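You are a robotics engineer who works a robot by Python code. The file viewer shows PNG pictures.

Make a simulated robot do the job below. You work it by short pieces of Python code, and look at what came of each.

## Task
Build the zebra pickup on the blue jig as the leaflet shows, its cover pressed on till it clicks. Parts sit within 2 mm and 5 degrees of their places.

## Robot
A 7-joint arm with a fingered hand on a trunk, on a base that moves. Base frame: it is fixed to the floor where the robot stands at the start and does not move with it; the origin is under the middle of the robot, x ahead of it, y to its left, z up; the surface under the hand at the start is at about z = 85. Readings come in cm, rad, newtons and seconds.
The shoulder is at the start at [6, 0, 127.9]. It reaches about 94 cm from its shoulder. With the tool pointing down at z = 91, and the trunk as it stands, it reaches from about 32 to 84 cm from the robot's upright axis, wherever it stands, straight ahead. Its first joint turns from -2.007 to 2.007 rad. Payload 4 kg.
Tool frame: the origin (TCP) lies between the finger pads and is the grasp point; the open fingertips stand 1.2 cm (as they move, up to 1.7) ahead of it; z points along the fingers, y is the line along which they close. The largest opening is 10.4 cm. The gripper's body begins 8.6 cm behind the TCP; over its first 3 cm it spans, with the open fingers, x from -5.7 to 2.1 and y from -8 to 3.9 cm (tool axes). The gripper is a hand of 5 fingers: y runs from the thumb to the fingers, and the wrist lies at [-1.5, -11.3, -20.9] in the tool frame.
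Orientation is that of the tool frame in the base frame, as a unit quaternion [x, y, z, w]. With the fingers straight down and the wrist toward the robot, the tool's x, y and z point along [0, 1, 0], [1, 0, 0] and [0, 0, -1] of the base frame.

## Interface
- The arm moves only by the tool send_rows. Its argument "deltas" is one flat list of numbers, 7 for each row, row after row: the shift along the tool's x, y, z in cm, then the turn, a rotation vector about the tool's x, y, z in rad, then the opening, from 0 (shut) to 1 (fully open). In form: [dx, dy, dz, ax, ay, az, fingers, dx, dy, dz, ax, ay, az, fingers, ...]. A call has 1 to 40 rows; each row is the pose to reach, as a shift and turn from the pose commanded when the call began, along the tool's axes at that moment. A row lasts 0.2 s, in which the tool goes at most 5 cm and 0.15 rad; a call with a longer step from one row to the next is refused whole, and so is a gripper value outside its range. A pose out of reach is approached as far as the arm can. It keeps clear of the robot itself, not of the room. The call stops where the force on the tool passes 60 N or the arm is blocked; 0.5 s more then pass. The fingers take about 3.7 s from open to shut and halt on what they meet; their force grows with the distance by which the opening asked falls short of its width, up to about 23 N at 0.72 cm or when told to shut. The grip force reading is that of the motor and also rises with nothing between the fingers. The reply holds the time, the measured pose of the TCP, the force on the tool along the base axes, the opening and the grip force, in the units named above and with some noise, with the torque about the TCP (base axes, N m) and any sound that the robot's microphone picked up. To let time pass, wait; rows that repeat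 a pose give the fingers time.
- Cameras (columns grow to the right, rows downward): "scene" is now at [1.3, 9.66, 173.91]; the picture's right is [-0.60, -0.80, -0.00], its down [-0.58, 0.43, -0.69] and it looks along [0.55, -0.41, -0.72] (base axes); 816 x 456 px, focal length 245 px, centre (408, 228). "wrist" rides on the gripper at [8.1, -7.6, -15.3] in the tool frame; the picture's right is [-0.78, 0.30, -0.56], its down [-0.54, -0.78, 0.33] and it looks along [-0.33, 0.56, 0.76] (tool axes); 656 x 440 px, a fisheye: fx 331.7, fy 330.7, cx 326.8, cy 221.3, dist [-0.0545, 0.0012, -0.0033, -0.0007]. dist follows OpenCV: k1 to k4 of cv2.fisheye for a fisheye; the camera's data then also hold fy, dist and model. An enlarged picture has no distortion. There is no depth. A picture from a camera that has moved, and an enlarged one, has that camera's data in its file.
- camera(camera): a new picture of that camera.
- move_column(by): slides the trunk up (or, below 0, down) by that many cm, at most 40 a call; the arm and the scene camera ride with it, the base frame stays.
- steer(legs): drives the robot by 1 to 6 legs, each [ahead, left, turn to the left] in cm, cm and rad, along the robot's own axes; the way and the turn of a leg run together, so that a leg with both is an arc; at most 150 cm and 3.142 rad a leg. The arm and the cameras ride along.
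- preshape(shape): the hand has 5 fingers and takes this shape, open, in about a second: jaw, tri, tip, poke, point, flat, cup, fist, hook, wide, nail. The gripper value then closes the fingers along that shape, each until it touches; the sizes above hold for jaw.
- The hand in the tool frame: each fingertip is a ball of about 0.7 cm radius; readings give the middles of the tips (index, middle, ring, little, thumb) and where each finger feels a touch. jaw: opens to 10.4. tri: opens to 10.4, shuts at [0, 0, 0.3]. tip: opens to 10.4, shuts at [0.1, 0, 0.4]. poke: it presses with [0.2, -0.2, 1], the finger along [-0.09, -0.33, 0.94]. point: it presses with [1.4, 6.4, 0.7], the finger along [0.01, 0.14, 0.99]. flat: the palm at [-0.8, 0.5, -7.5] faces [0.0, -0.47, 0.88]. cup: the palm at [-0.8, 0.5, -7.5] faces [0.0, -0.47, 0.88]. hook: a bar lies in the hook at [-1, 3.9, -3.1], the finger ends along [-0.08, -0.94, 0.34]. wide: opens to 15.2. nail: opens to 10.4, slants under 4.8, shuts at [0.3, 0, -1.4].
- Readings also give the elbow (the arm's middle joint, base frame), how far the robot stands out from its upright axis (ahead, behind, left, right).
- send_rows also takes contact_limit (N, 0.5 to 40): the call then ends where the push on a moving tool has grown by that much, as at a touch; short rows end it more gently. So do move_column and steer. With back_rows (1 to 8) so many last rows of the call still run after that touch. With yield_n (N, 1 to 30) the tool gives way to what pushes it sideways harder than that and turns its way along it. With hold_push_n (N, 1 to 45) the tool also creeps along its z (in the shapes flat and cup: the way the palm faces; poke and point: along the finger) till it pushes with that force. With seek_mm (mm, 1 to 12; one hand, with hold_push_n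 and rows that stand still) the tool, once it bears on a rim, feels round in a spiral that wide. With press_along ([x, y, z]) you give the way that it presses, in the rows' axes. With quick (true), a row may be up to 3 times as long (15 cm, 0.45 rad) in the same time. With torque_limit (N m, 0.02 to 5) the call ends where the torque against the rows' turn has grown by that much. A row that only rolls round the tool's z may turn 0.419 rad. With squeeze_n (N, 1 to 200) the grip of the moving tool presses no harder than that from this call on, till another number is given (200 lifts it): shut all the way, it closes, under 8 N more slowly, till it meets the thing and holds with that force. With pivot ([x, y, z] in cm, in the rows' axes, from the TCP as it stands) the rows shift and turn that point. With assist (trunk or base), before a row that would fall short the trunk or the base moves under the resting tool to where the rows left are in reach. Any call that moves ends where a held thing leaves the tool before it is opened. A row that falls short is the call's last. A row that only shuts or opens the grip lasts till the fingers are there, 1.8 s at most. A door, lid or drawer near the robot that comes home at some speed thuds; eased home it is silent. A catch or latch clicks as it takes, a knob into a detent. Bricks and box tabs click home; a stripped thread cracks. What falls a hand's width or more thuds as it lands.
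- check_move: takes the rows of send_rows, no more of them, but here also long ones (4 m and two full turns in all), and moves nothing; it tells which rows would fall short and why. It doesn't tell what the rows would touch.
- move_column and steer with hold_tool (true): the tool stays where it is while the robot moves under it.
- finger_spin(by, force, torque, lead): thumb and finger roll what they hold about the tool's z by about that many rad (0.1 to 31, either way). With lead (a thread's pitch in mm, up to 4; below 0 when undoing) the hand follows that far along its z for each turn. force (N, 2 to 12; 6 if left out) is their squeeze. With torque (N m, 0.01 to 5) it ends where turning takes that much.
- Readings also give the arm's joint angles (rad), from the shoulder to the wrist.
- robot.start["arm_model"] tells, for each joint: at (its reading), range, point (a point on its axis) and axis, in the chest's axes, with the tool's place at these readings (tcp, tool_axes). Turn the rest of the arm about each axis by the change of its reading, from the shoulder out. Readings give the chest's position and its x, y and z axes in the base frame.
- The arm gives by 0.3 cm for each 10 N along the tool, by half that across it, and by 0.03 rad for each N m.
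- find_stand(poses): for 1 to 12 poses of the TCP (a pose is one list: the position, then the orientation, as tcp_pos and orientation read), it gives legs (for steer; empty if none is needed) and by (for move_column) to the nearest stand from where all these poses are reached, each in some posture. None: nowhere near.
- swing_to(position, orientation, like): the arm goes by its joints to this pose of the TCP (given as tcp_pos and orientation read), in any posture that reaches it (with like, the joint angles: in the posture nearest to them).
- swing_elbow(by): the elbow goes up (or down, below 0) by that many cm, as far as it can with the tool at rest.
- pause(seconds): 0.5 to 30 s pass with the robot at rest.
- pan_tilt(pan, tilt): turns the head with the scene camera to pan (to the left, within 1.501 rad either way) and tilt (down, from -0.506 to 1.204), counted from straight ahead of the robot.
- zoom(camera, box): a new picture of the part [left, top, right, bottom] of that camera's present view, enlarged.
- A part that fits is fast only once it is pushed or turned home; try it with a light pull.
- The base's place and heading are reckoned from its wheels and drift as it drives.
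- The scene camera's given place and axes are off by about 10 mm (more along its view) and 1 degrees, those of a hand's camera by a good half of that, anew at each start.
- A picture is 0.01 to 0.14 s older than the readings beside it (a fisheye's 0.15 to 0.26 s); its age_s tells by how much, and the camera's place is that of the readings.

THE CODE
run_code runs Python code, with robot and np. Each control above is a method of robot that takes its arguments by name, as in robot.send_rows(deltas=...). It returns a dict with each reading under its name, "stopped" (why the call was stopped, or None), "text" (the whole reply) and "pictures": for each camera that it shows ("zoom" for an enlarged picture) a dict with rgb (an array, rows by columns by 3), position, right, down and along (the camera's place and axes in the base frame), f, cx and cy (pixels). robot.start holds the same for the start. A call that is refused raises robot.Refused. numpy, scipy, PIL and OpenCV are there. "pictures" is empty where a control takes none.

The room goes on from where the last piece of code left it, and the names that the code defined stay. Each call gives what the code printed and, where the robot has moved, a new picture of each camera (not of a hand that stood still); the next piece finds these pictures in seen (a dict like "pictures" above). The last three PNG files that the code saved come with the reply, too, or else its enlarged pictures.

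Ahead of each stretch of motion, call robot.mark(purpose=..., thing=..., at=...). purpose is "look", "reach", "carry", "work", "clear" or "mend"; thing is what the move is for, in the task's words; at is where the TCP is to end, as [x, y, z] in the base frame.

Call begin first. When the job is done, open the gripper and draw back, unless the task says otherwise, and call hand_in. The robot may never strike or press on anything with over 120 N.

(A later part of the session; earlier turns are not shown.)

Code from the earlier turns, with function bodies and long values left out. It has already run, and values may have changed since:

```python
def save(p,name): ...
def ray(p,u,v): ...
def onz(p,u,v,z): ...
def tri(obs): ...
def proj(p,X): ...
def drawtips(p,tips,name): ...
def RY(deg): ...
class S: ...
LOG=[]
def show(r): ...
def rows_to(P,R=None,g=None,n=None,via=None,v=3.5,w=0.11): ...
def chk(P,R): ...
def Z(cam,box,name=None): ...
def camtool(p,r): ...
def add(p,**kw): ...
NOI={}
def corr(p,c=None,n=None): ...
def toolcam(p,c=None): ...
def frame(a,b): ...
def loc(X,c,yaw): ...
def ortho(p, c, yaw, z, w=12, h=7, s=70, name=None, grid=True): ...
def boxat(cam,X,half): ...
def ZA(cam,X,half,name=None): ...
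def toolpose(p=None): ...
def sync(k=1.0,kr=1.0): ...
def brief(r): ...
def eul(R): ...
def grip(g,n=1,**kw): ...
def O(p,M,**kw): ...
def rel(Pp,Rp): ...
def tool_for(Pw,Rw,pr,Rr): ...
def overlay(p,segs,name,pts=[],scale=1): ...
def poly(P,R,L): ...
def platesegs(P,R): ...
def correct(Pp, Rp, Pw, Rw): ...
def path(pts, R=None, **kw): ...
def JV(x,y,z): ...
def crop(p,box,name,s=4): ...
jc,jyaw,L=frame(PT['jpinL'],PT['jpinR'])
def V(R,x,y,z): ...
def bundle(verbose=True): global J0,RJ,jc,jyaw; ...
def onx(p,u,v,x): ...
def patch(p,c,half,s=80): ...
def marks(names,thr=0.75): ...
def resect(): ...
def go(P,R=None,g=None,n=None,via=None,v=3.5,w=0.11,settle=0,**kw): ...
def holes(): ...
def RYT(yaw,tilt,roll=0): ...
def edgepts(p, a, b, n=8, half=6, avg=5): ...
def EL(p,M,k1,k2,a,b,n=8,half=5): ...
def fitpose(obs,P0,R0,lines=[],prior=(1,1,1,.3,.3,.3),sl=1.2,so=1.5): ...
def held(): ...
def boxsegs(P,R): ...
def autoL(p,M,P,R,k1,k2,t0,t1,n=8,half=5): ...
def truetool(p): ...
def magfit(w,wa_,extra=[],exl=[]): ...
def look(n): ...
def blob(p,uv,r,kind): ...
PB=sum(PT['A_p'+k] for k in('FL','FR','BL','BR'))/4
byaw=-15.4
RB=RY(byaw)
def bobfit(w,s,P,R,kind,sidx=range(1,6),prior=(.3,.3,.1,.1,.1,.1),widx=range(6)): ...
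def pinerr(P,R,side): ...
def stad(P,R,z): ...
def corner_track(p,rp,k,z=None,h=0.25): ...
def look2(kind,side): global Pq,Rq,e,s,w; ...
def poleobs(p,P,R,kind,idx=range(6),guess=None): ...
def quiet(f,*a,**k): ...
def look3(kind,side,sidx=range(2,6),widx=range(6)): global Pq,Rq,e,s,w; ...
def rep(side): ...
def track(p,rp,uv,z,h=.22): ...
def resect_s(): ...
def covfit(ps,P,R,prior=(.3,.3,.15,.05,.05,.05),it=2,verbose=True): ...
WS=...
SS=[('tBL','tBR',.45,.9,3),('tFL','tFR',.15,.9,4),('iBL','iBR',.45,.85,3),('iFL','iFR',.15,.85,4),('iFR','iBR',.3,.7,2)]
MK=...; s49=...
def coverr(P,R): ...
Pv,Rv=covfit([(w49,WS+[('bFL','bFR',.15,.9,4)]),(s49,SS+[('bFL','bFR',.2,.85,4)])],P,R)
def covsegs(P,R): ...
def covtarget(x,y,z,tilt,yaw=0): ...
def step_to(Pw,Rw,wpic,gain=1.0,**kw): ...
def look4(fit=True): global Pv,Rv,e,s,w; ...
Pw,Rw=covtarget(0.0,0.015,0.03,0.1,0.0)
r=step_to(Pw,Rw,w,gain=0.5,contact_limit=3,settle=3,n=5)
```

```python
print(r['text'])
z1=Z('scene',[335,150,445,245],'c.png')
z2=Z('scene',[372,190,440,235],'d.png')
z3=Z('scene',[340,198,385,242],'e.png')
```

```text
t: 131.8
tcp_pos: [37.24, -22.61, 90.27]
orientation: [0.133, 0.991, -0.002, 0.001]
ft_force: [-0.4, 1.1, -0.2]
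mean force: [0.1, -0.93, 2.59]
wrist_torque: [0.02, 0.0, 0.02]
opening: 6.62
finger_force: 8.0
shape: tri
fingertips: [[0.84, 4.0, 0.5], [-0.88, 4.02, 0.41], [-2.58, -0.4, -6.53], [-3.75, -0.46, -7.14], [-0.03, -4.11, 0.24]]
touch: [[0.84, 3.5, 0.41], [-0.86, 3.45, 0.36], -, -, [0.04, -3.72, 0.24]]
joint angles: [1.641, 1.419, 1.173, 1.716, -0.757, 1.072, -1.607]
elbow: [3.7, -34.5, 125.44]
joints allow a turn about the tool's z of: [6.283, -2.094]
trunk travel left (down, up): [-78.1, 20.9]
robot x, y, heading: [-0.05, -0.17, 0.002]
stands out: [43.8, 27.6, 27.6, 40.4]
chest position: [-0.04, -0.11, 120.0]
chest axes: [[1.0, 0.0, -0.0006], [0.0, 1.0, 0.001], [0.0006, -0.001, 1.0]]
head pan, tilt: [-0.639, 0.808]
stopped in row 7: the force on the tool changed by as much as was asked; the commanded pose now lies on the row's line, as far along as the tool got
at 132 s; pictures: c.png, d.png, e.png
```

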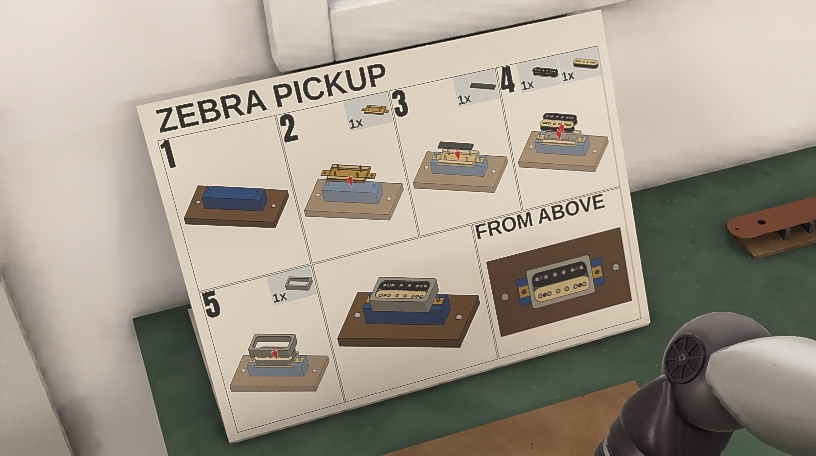

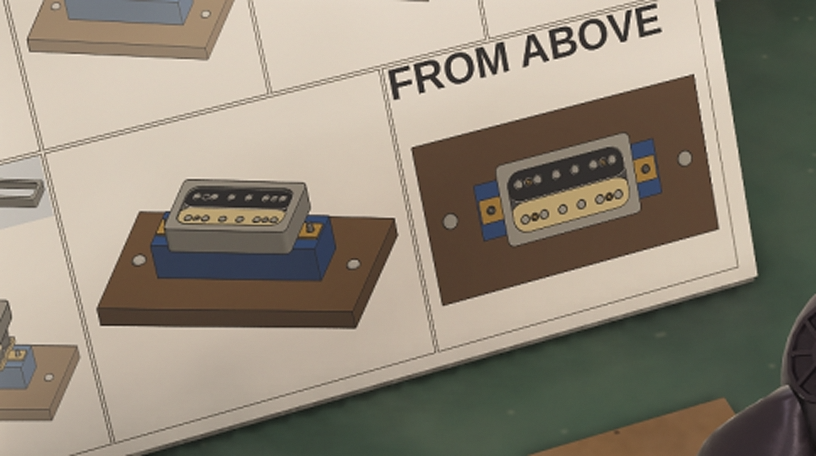

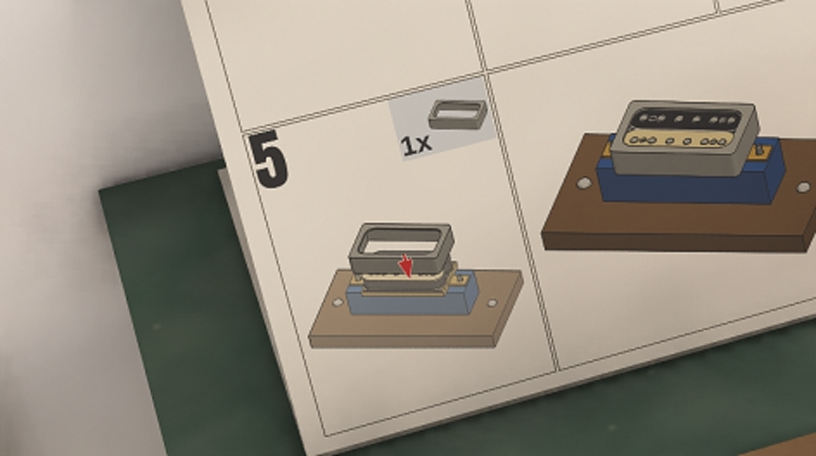

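```python
S.P=np.array([37.216,-22.728,90.2])
Ptop=PB+V(RB,0.1,0.0,3.3)
robot.mark(purpose='work',thing='cover',at=[float(Ptop[0]),float(Ptop[1]),91.3])
grip(0.71,1)
P0=S.P.copy()
r=path([(P0+[0,0,0.7],0.71),(P0+[0,0,1.5],0.71),(Ptop,0.66),(Ptop,0.495),(Ptop,0.495)])
print(r['text'])
quiet(marks,MK); resect()
w=ZA('wrist',PB+[0,0,1.5],85); s=ZA('scene',jc+[0,0,.5],15); NOI[('scene',len(LOG))]=NOI[('scene',s49['stop'])]
Pv,Rv=covfit([(w,WS),(s,SS)],Pv,Rv,verbose=False); e=coverr(Pv,Rv)
save(w,'a.png'); save(s,'b.png')
Pt,Rt=truetool(w); print(Pt,eul(Rt))
for f in r['fingertips']: print(loc(Pt+Rt.apply(f),PB,byaw))
```

```text
t: 132.9; tcp_pos: [37.27, -22.56, 90.22]; ft_force: [-0.1, -0.3, 0.7]; mean force: [0.11, -0.13, 0.68]; wrist_torque: [-0.03, 0.0, -0.02]; opening: 7.33; finger_force: 0.1; fingertips: [[0.89, 4.4, 0.4], [-0.91, 4.37, 0.38], [-2.58, -0.4, -6.53], [-3.75, -0.46, -7.14], [0.05, -4.62, 0.34]]; touch: [-, -, -, -, [-0.02, -4.39, 1.0]]; joints allow a turn about the tool's z of: [6.283, -2.094]
  is [ 37.022 -22.778  90.194] [ 0.054  0.291 74.744]
t: 134.9; tcp_pos: [37.23, -22.85, 91.78]; ft_force: [0.7, 0.6, 0.3]; mean force: [-0.05, 0.29, -0.16]; wrist_torque: [0.0, 0.02, -0.01]; opening: 5.14; finger_force: 0.0; fingertips: [[0.88, 3.22, 0.34], [-0.93, 3.27, 0.4], [-2.52, -0.72, -5.38], [-3.63, -0.78, -6.25], [0.0, -3.37, 0.29]]; joints allow a turn about the tool's z of: [6.283, -2.094]
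  cmd [ 37.234 -22.68   91.822] is [ 37.199 -22.657  91.682] err [-0.036  0.023 -0.14 ] euler [ 0.097  0.256 74.681] stopped None
t: 134.9
tcp_pos: [37.23, -22.85, 91.78]
orientation: [0.133, 0.991, -0.002, 0.001]
ft_force: [0.7, 0.6, 0.3]
mean force: [-0.05, 0.29, -0.16]
wrist_torque: [0.0, 0.02, -0.01]
opening: 5.14
finger_force: 0.0
shape: tri
fingertips: [[0.88, 3.22, 0.34], [-0.93, 3.27, 0.4], [-2.52, -0.72, -5.38], [-3.63, -0.78, -6.25], [0.0, -3.37, 0.29]]
joint angles: [1.646, 1.393, 1.194, 1.723, -0.735, 1.089, -1.6]
elbow: [3.24, -34.73, 126.47]
joints allow a turn about the tool's z of: [6.283, -2.094]
trunk travel left (down, up): [-78.1, 20.9]
robot x, y, heading: [-0.05, -0.17, 0.002]
stands out: [43.9, 27.6, 27.6, 40.4]
chest position: [-0.04, -0.12, 120.0]
chest axes: [[1.0, 0.0, -0.0006], [0.0, 1.0, 0.0011], [0.0006, -0.0011, 1.0]]
head pan, tilt: [-0.639, 0.808]
cam offset [ 0.003  0.001 -0.001] [-0.091 -0.177  0.078] {'ts1': (1.7, 0.3), 'bs2': (0.5, 0.6), 'bs3': (0.1, 0.9), 'jFLb_': (0.7, 1.1), 'jFRb_': (-0.4, -0.7), 'A_rFL_': (-60.9, -67.6)}
  cover bottom L [ 0.088 -0.039  0.118] R [ 0.088 -0.027  0.127] rot [-0.602 -0.08  -0.097]
[ 37.244 -22.668  91.706] [-0.099  0.297 74.757]
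[ 3.33  -0.882  2.825]
[3.384 0.928 2.768]
[-0.571  2.519  8.571]
[-0.624  3.628  9.444]
[-3.258  0.016  2.911]
at 135 s; pictures: scene, wrist, a.png, b.png
```

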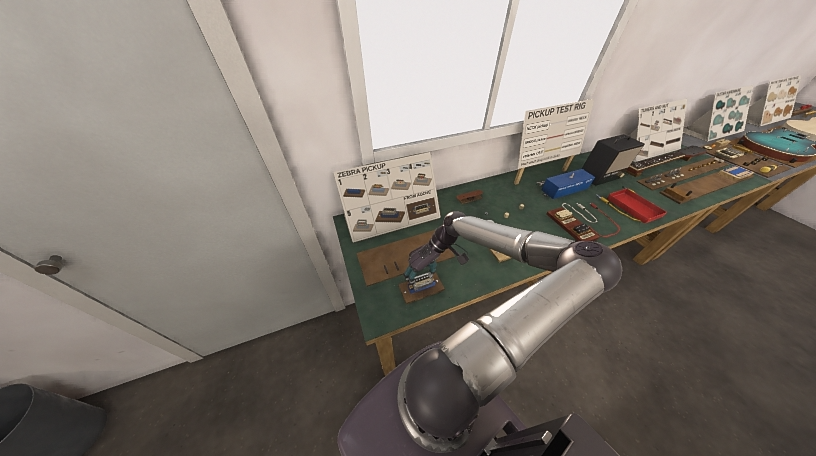

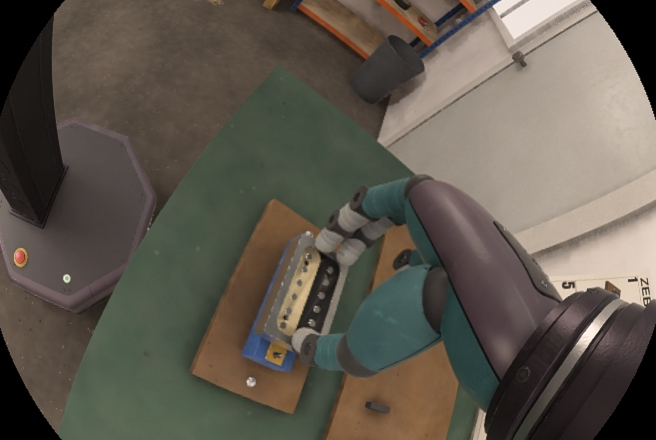

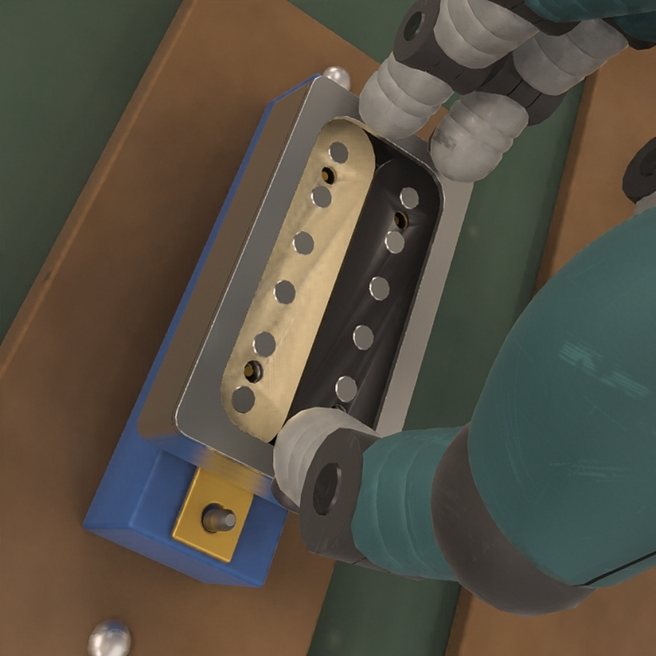

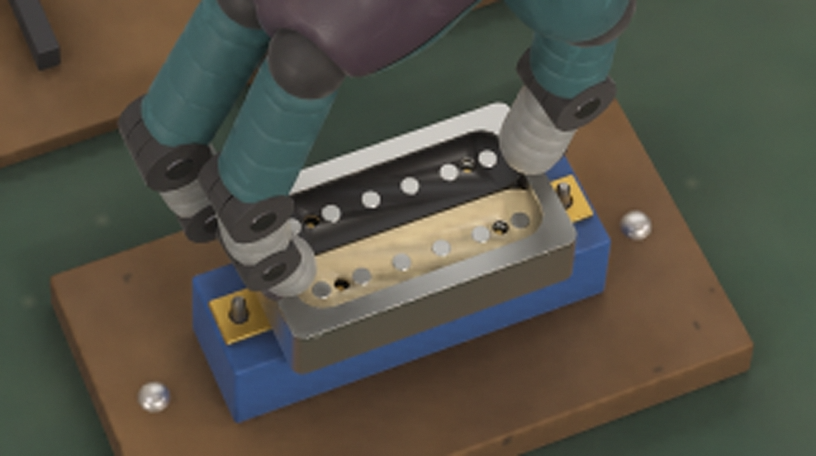

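```python
r=go(S.P+[0,0,-0.75],n=4,contact_limit=3)
print(r['text'])
```

```text
t: 136.3; tcp_pos: [37.34, -22.53, 91.41]; ft_force: [-0.6, -0.6, -0.3]; wrist_torque: [0.02, -0.02, 0.01]; opening: 5.17; finger_force: 0.2; fingertips: [[0.91, 3.28, 0.42], [-0.93, 3.27, 0.4], [-2.52, -0.72, -5.38], [-3.63, -0.78, -6.25], [0.0, -3.37, 0.29]]; joints allow a turn about the tool's z of: [6.283, -2.094]; heard: snap; stopped in row 4: the force on the tool changed by as much as was asked; the commanded pose now lies on the row's line, as far along as the tool got
  cmd [ 37.234 -22.68   91.072] is [ 37.397 -22.611  91.452] err [0.162 0.069 0.38 ] euler [-0.043  0.253 74.771] stopped stopped in row 4: the force on the tool changed by as much as was asked; the commanded pose now lies on the row's line, as far along as the tool got
t: 136.3
tcp_pos: [37.34, -22.53, 91.41]
orientation: [0.133, 0.991, -0.002, 0.001]
ft_force: [-0.6, -0.6, -0.3]
wrist_torque: [0.02, -0.02, 0.01]
opening: 5.17
finger_force: 0.2
shape: tri
fingertips: [[0.91, 3.28, 0.42], [-0.93, 3.27, 0.4], [-2.52, -0.72, -5.38], [-3.63, -0.78, -6.25], [0.0, -3.37, 0.29]]
joint angles: [1.641, 1.396, 1.189, 1.723, -0.737, 1.082, -1.599]
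elbow: [3.53, -34.4, 126.21]
joints allow a turn about the tool's z of: [6.283, -2.094]
trunk travel left (down, up): [-78.1, 20.9]
robot x, y, heading: [-0.05, -0.17, 0.002]
stands out: [44.1, 27.6, 27.6, 40.4]
chest position: [-0.04, -0.12, 120.0]
chest axes: [[1.0, 0.0, -0.0006], [0.0, 1.0, 0.001], [0.0006, -0.001, 1.0]]
head pan, tilt: [-0.639, 0.808]
heard: snap
stopped in row 4: the force on the tool changed by as much as was asked; the commanded pose now lies on the row's line, as far along as the tool got
at 136 s; pictures: scene, wrist
```

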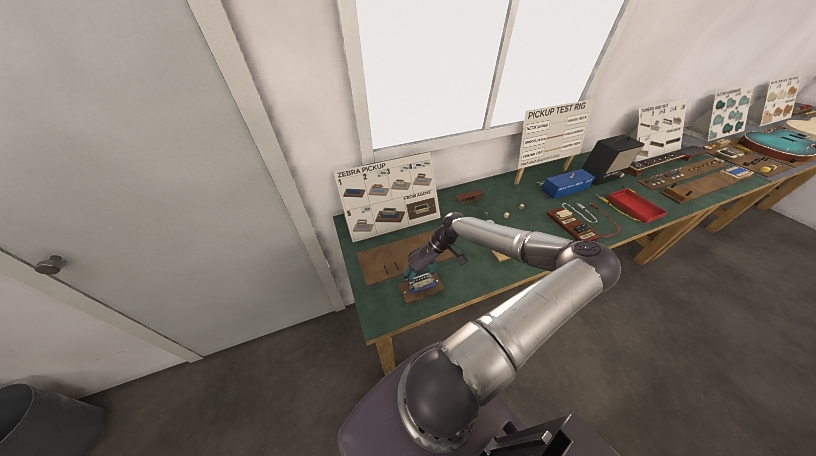

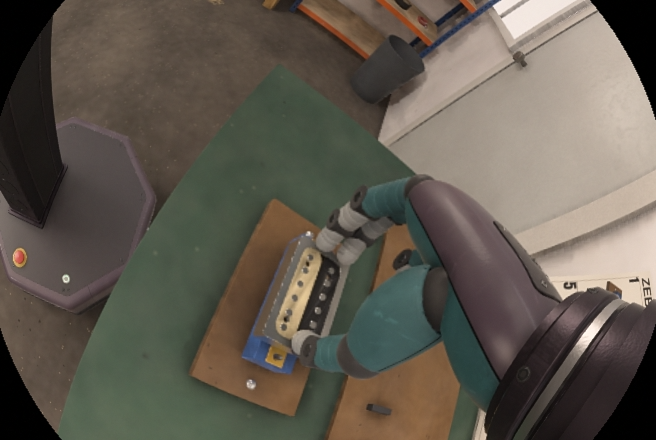

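```python
quiet(marks,MK); resect()
w=ZA('wrist',PB+[0,0,1.5],85); s=ZA('scene',jc+[0,0,.5],15); NOI[('scene',len(LOG))]=NOI[('scene',s49['stop'])]
Pv0,Rv0=Pv,Rv
for dz in (0,-0.12,-0.22):
    Pv,Rv=covfit([(w,WS),(s,SS)],Pv0+[0,0,dz],Rv0,verbose=False); e=coverr(Pv,Rv)
save(w,'a.png'); save(s,'b.png')
Pt,Rt=truetool(w); print(Pt,eul(Rt))
for f in r['fingertips']: print(loc(Pt+Rt.apply(f),PB,byaw))
```

```text
cam offset [-0.025  0.065 -0.062] [ 0.076  0.057 -0.037] {'ts1': (0.2, -0.4), 'bs2': (0.0, 0.5), 'bs3': (-0.1, 0.4), 'jFLb_': (0.1, 1.0), 'jFRb_': (-0.2, -1.9)}
  cover bottom L [ 0.044 -0.073  0.047] R [ 0.044 -0.046 -0.002] rot [-0.367  0.418 -0.224]
  cover bottom L [ 0.044 -0.072  0.047] R [ 0.045 -0.045 -0.004] rot [-0.366  0.429 -0.229]
  cover bottom L [ 0.029 -0.046  0.   ] R [ 0.029 -0.048  0.002] rot [-0.407 -0.013  0.014]
[ 37.359 -22.531  91.387] [ 0.032  0.195 74.735]
[ 3.553 -0.837  2.434]
[3.547 1.003 2.453]
[-0.42   2.606  8.246]
[-0.474  3.716  9.115]
[-3.095  0.089  2.586]
at 136 s; pictures: a.png, b.png
```

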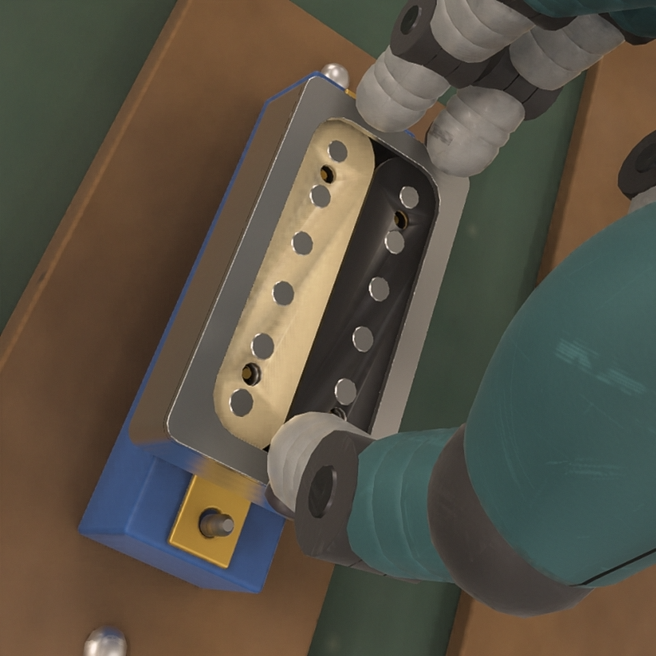

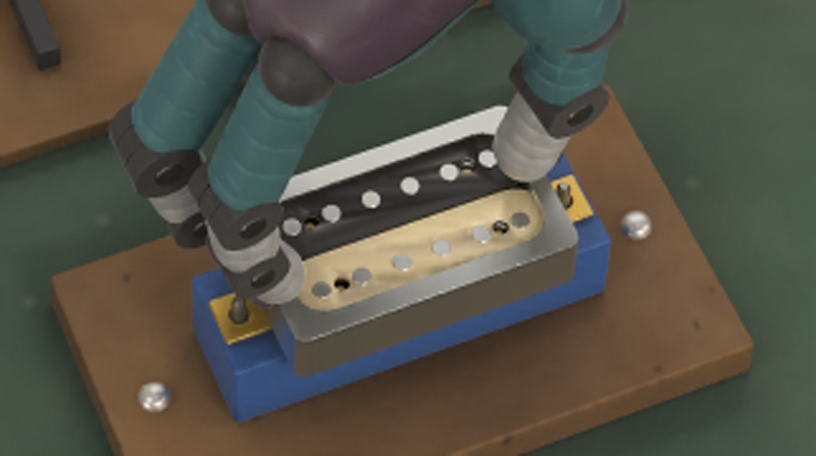

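```python
r=robot.send_rows(deltas=[0,-0.08,0.05,0,0,0,0.495]+[0,-0.08,0.12,0,0,0,0.495]*5,hold_push_n=10)
brief(r); print(r['text'])
quiet(marks,MK); resect()
w=ZA('wrist',PB+[0,0,1.5],85); s=ZA('scene',jc+[0,0,.5],15); NOI[('scene',len(LOG))]=NOI[('scene',s49['stop'])]
Pv,Rv=covfit([(w,WS),(s,SS)],Pv,Rv,verbose=False); e=coverr(Pv,Rv)
save(w,'a.png'); save(s,'b.png')
Pt,Rt=truetool(w); print(Pt,eul(Rt))
```

```text
t: 138.0; tcp_pos: [37.5, -22.36, 91.32]; ft_force: [-1.0, -0.1, 10.1]; mean force: [0.83, 0.49, 10.82]; wrist_torque: [0.06, -0.09, -0.04]; opening: 5.17; finger_force: 0.0; fingertips: [[0.91, 3.28, 0.42], [-0.93, 3.27, 0.4], [-2.52, -0.72, -5.38], [-3.63, -0.78, -6.25], [0.0, -3.37, 0.29]]; touch: [-, [-1.14, 3.21, 1.19], -, -, [0.5, -3.84, 1.18]]; joints allow a turn about the tool's z of: [6.283, -2.094]
t: 138.0
tcp_pos: [37.5, -22.36, 91.32]
orientation: [0.132, 0.991, -0.001, 0.002]
ft_force: [-1.0, -0.1, 10.1]
mean force: [0.83, 0.49, 10.82]
wrist_torque: [0.06, -0.09, -0.04]
opening: 5.17
finger_force: 0.0
shape: tri
fingertips: [[0.91, 3.28, 0.42], [-0.93, 3.27, 0.4], [-2.52, -0.72, -5.38], [-3.63, -0.78, -6.25], [0.0, -3.37, 0.29]]
touch: [-, [-1.14, 3.21, 1.19], -, -, [0.5, -3.84, 1.18]]
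joint angles: [1.641, 1.4, 1.185, 1.721, -0.737, 1.077, -1.604]
elbow: [3.53, -34.4, 126.21]
joints allow a turn about the tool's z of: [6.283, -2.094]
trunk travel left (down, up): [-78.1, 20.9]
robot x, y, heading: [-0.05, -0.17, 0.002]
stands out: [44.0, 27.6, 27.6, 40.3]
chest position: [-0.07, -0.07, 120.04]
chest axes: [[1.0, 0.0, -0.0001], [0.0, 1.0, 0.0007], [0.0001, -0.0007, 1.0]]
head pan, tilt: [-0.639, 0.808]
cam offset [ 0.022 -0.014 -0.06 ] [ 0.006  0.025 -0.035] {'ts1': (0.5, -0.4), 'bs2': (0.2, 0.5), 'bs3': (-0.1, 0.4), 'jFLb_': (-0.4, 0.9), 'jFRb_': (-0.1, -1.4)}
  cover bottom L [ 0.067 -0.072  0.04 ] R [ 0.067 -0.026 -0.033] rot [-0.317  0.614 -0.389]
[ 37.403 -22.537  91.307] [-0.146  0.177 74.628]
at 138 s; pictures: scene, wrist, a.png, b.png
```

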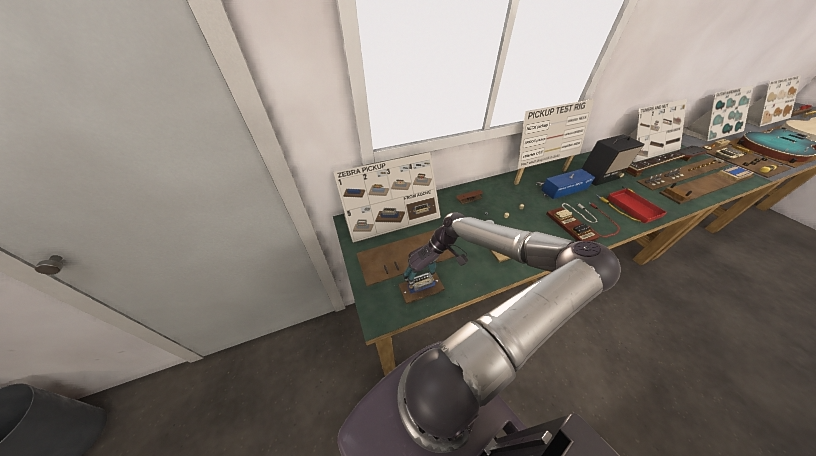

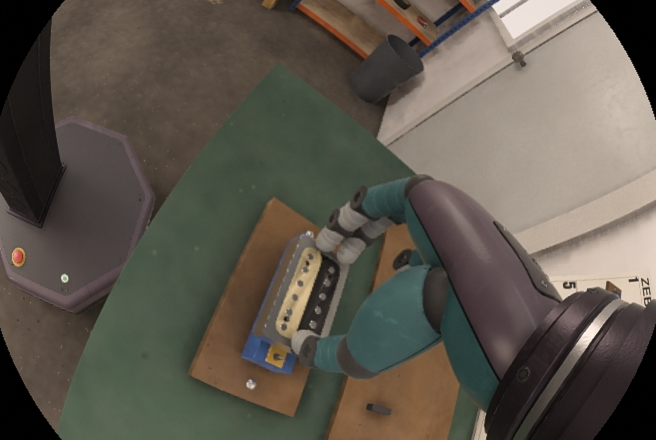

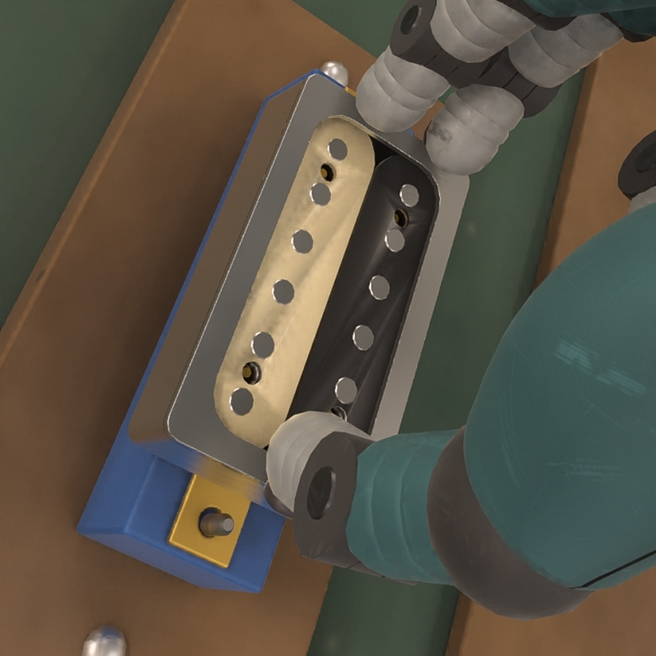

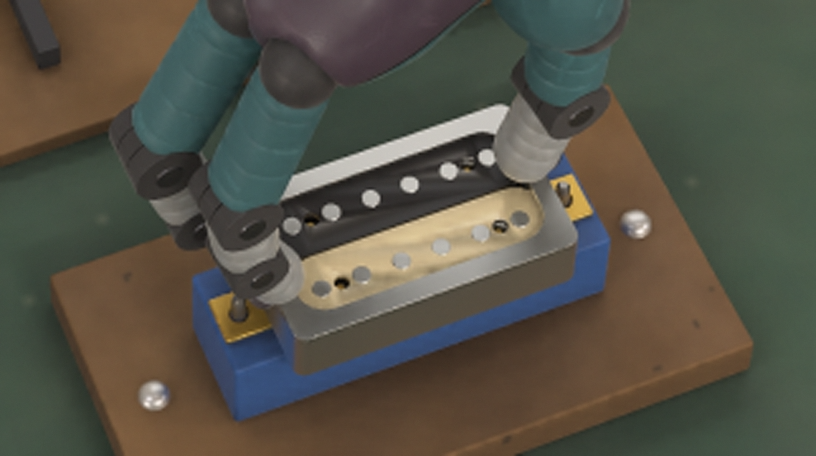

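```python
S.P=np.array([37.22,-22.75,91.0]); S.g=0.495
P0=S.P.copy(); Pend=P0+np.array([0,-3,15.0])
robot.mark(purpose='clear',thing='cover',at=[float(v) for v in Pend])
r=path([(P0+[0,0,0.8],0.495),(P0+[0,0,2.2],0.53),(P0+[0,0,4.2],0.6),(P0+[0,-0.3,6.5],0.68),(P0+[0,-0.9,9],0.76),(P0+[0,-1.7,11.5],0.84),(P0+[0,-2.5,13.6],0.92),(Pend,1.0)])
print(r['text'])
```

```text
t: 140.7; tcp_pos: [37.28, -25.77, 105.79]; ft_force: [0.1, -0.3, -0.8]; wrist_torque: [0.0, 0.01, 0.0]; opening: 10.1; finger_force: 0.0; fingertips: [[0.93, 5.71, 0.38], [-0.89, 5.87, 0.42], [-2.52, -0.72, -5.38], [-3.63, -0.78, -6.25], [-0.01, -6.05, 0.19]]; joints allow a turn about the tool's z of: [1.745, -1.92]
  cmd [ 37.22 -25.75 106.  ] is [ 37.118 -25.648 105.867] err [-0.102  0.102 -0.133] euler [ 0.04   0.126 74.734] stopped None
t: 140.7
tcp_pos: [37.28, -25.77, 105.79]
orientation: [0.133, 0.991, -0.002, 0.0]
ft_force: [0.1, -0.3, -0.8]
wrist_torque: [0.0, 0.01, 0.0]
opening: 10.1
finger_force: 0.0
shape: tri
fingertips: [[0.93, 5.71, 0.38], [-0.89, 5.87, 0.42], [-2.52, -0.72, -5.38], [-3.63, -0.78, -6.25], [-0.01, -6.05, 0.19]]
joint angles: [1.707, 1.189, 1.401, 1.641, -0.541, 1.346, -1.578]
elbow: [1.63, -32.27, 133.11]
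joints allow a turn about the tool's z of: [1.745, -1.92]
trunk travel left (down, up): [-78.1, 20.9]
robot x, y, heading: [-0.05, -0.17, 0.002]
stands out: [43.9, 27.6, 27.6, 43.2]
chest position: [0.12, -0.16, 120.19]
chest axes: [[1.0, 0.0, -0.0005], [0.0, 1.0, 0.0011], [0.0005, -0.0011, 1.0]]
head pan, tilt: [-0.639, 0.808]
at 141 s; pictures: scene, wrist
```

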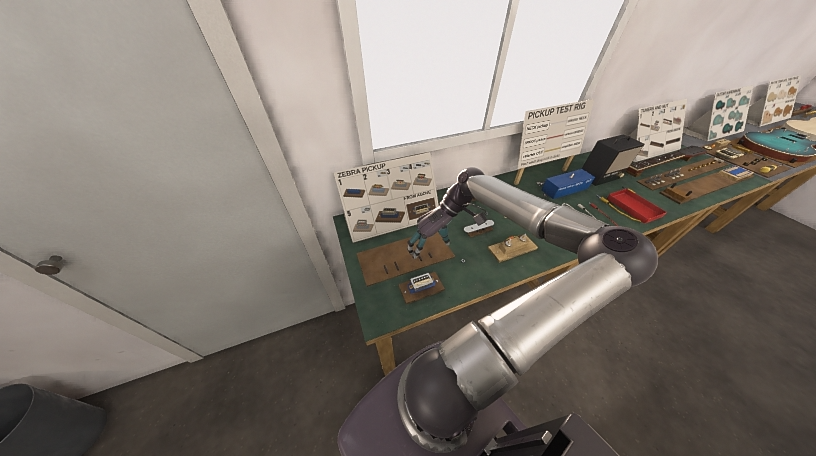

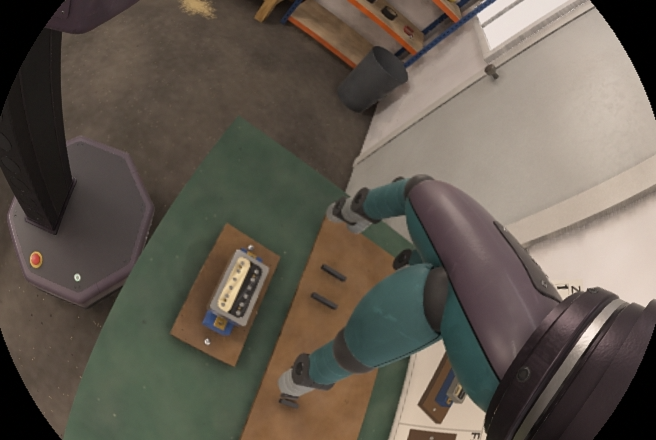

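```python
w=ZA('wrist',PB+[0,0,1.0],60,'a.png'); s=ZA('scene',jc+[0,0,.5],15,'b.png'); z=Z('scene',[320,140,660,340],'c.png')
```

```text
at 141 s; pictures: a.png, b.png, c.png
```

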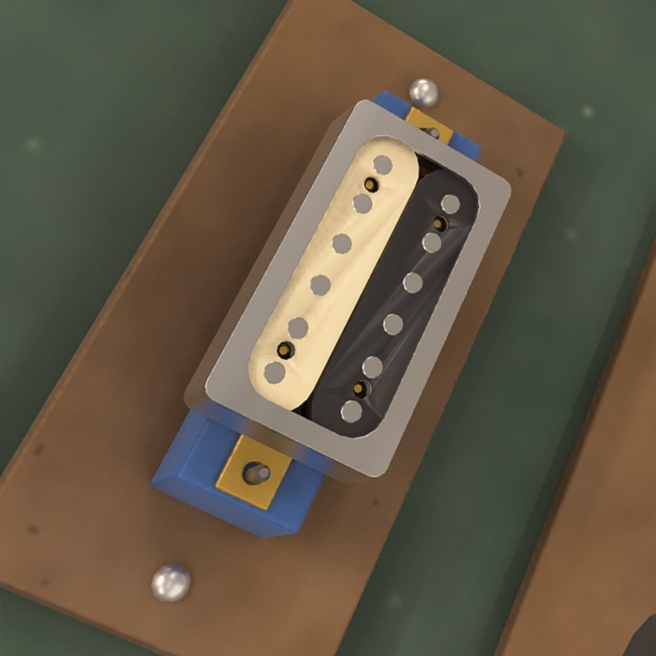

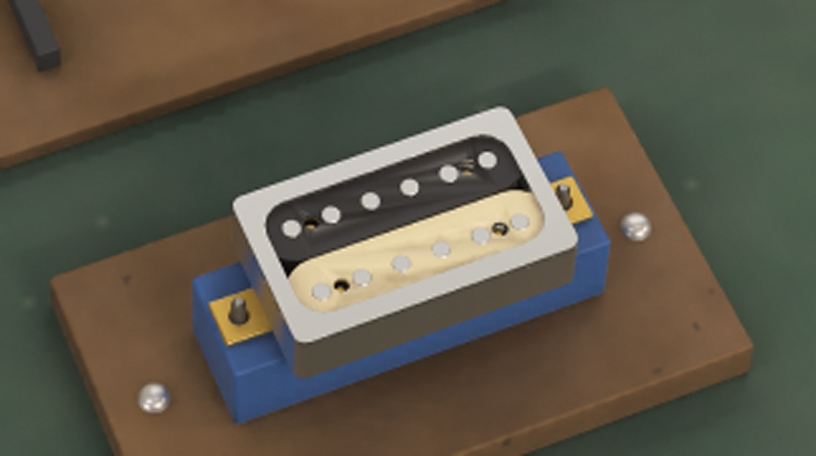

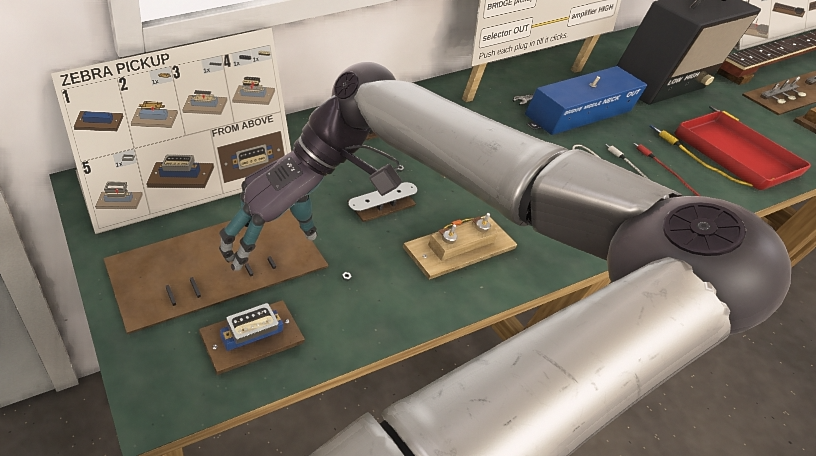

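Request:
hand_in()

```text
Handed in.
```

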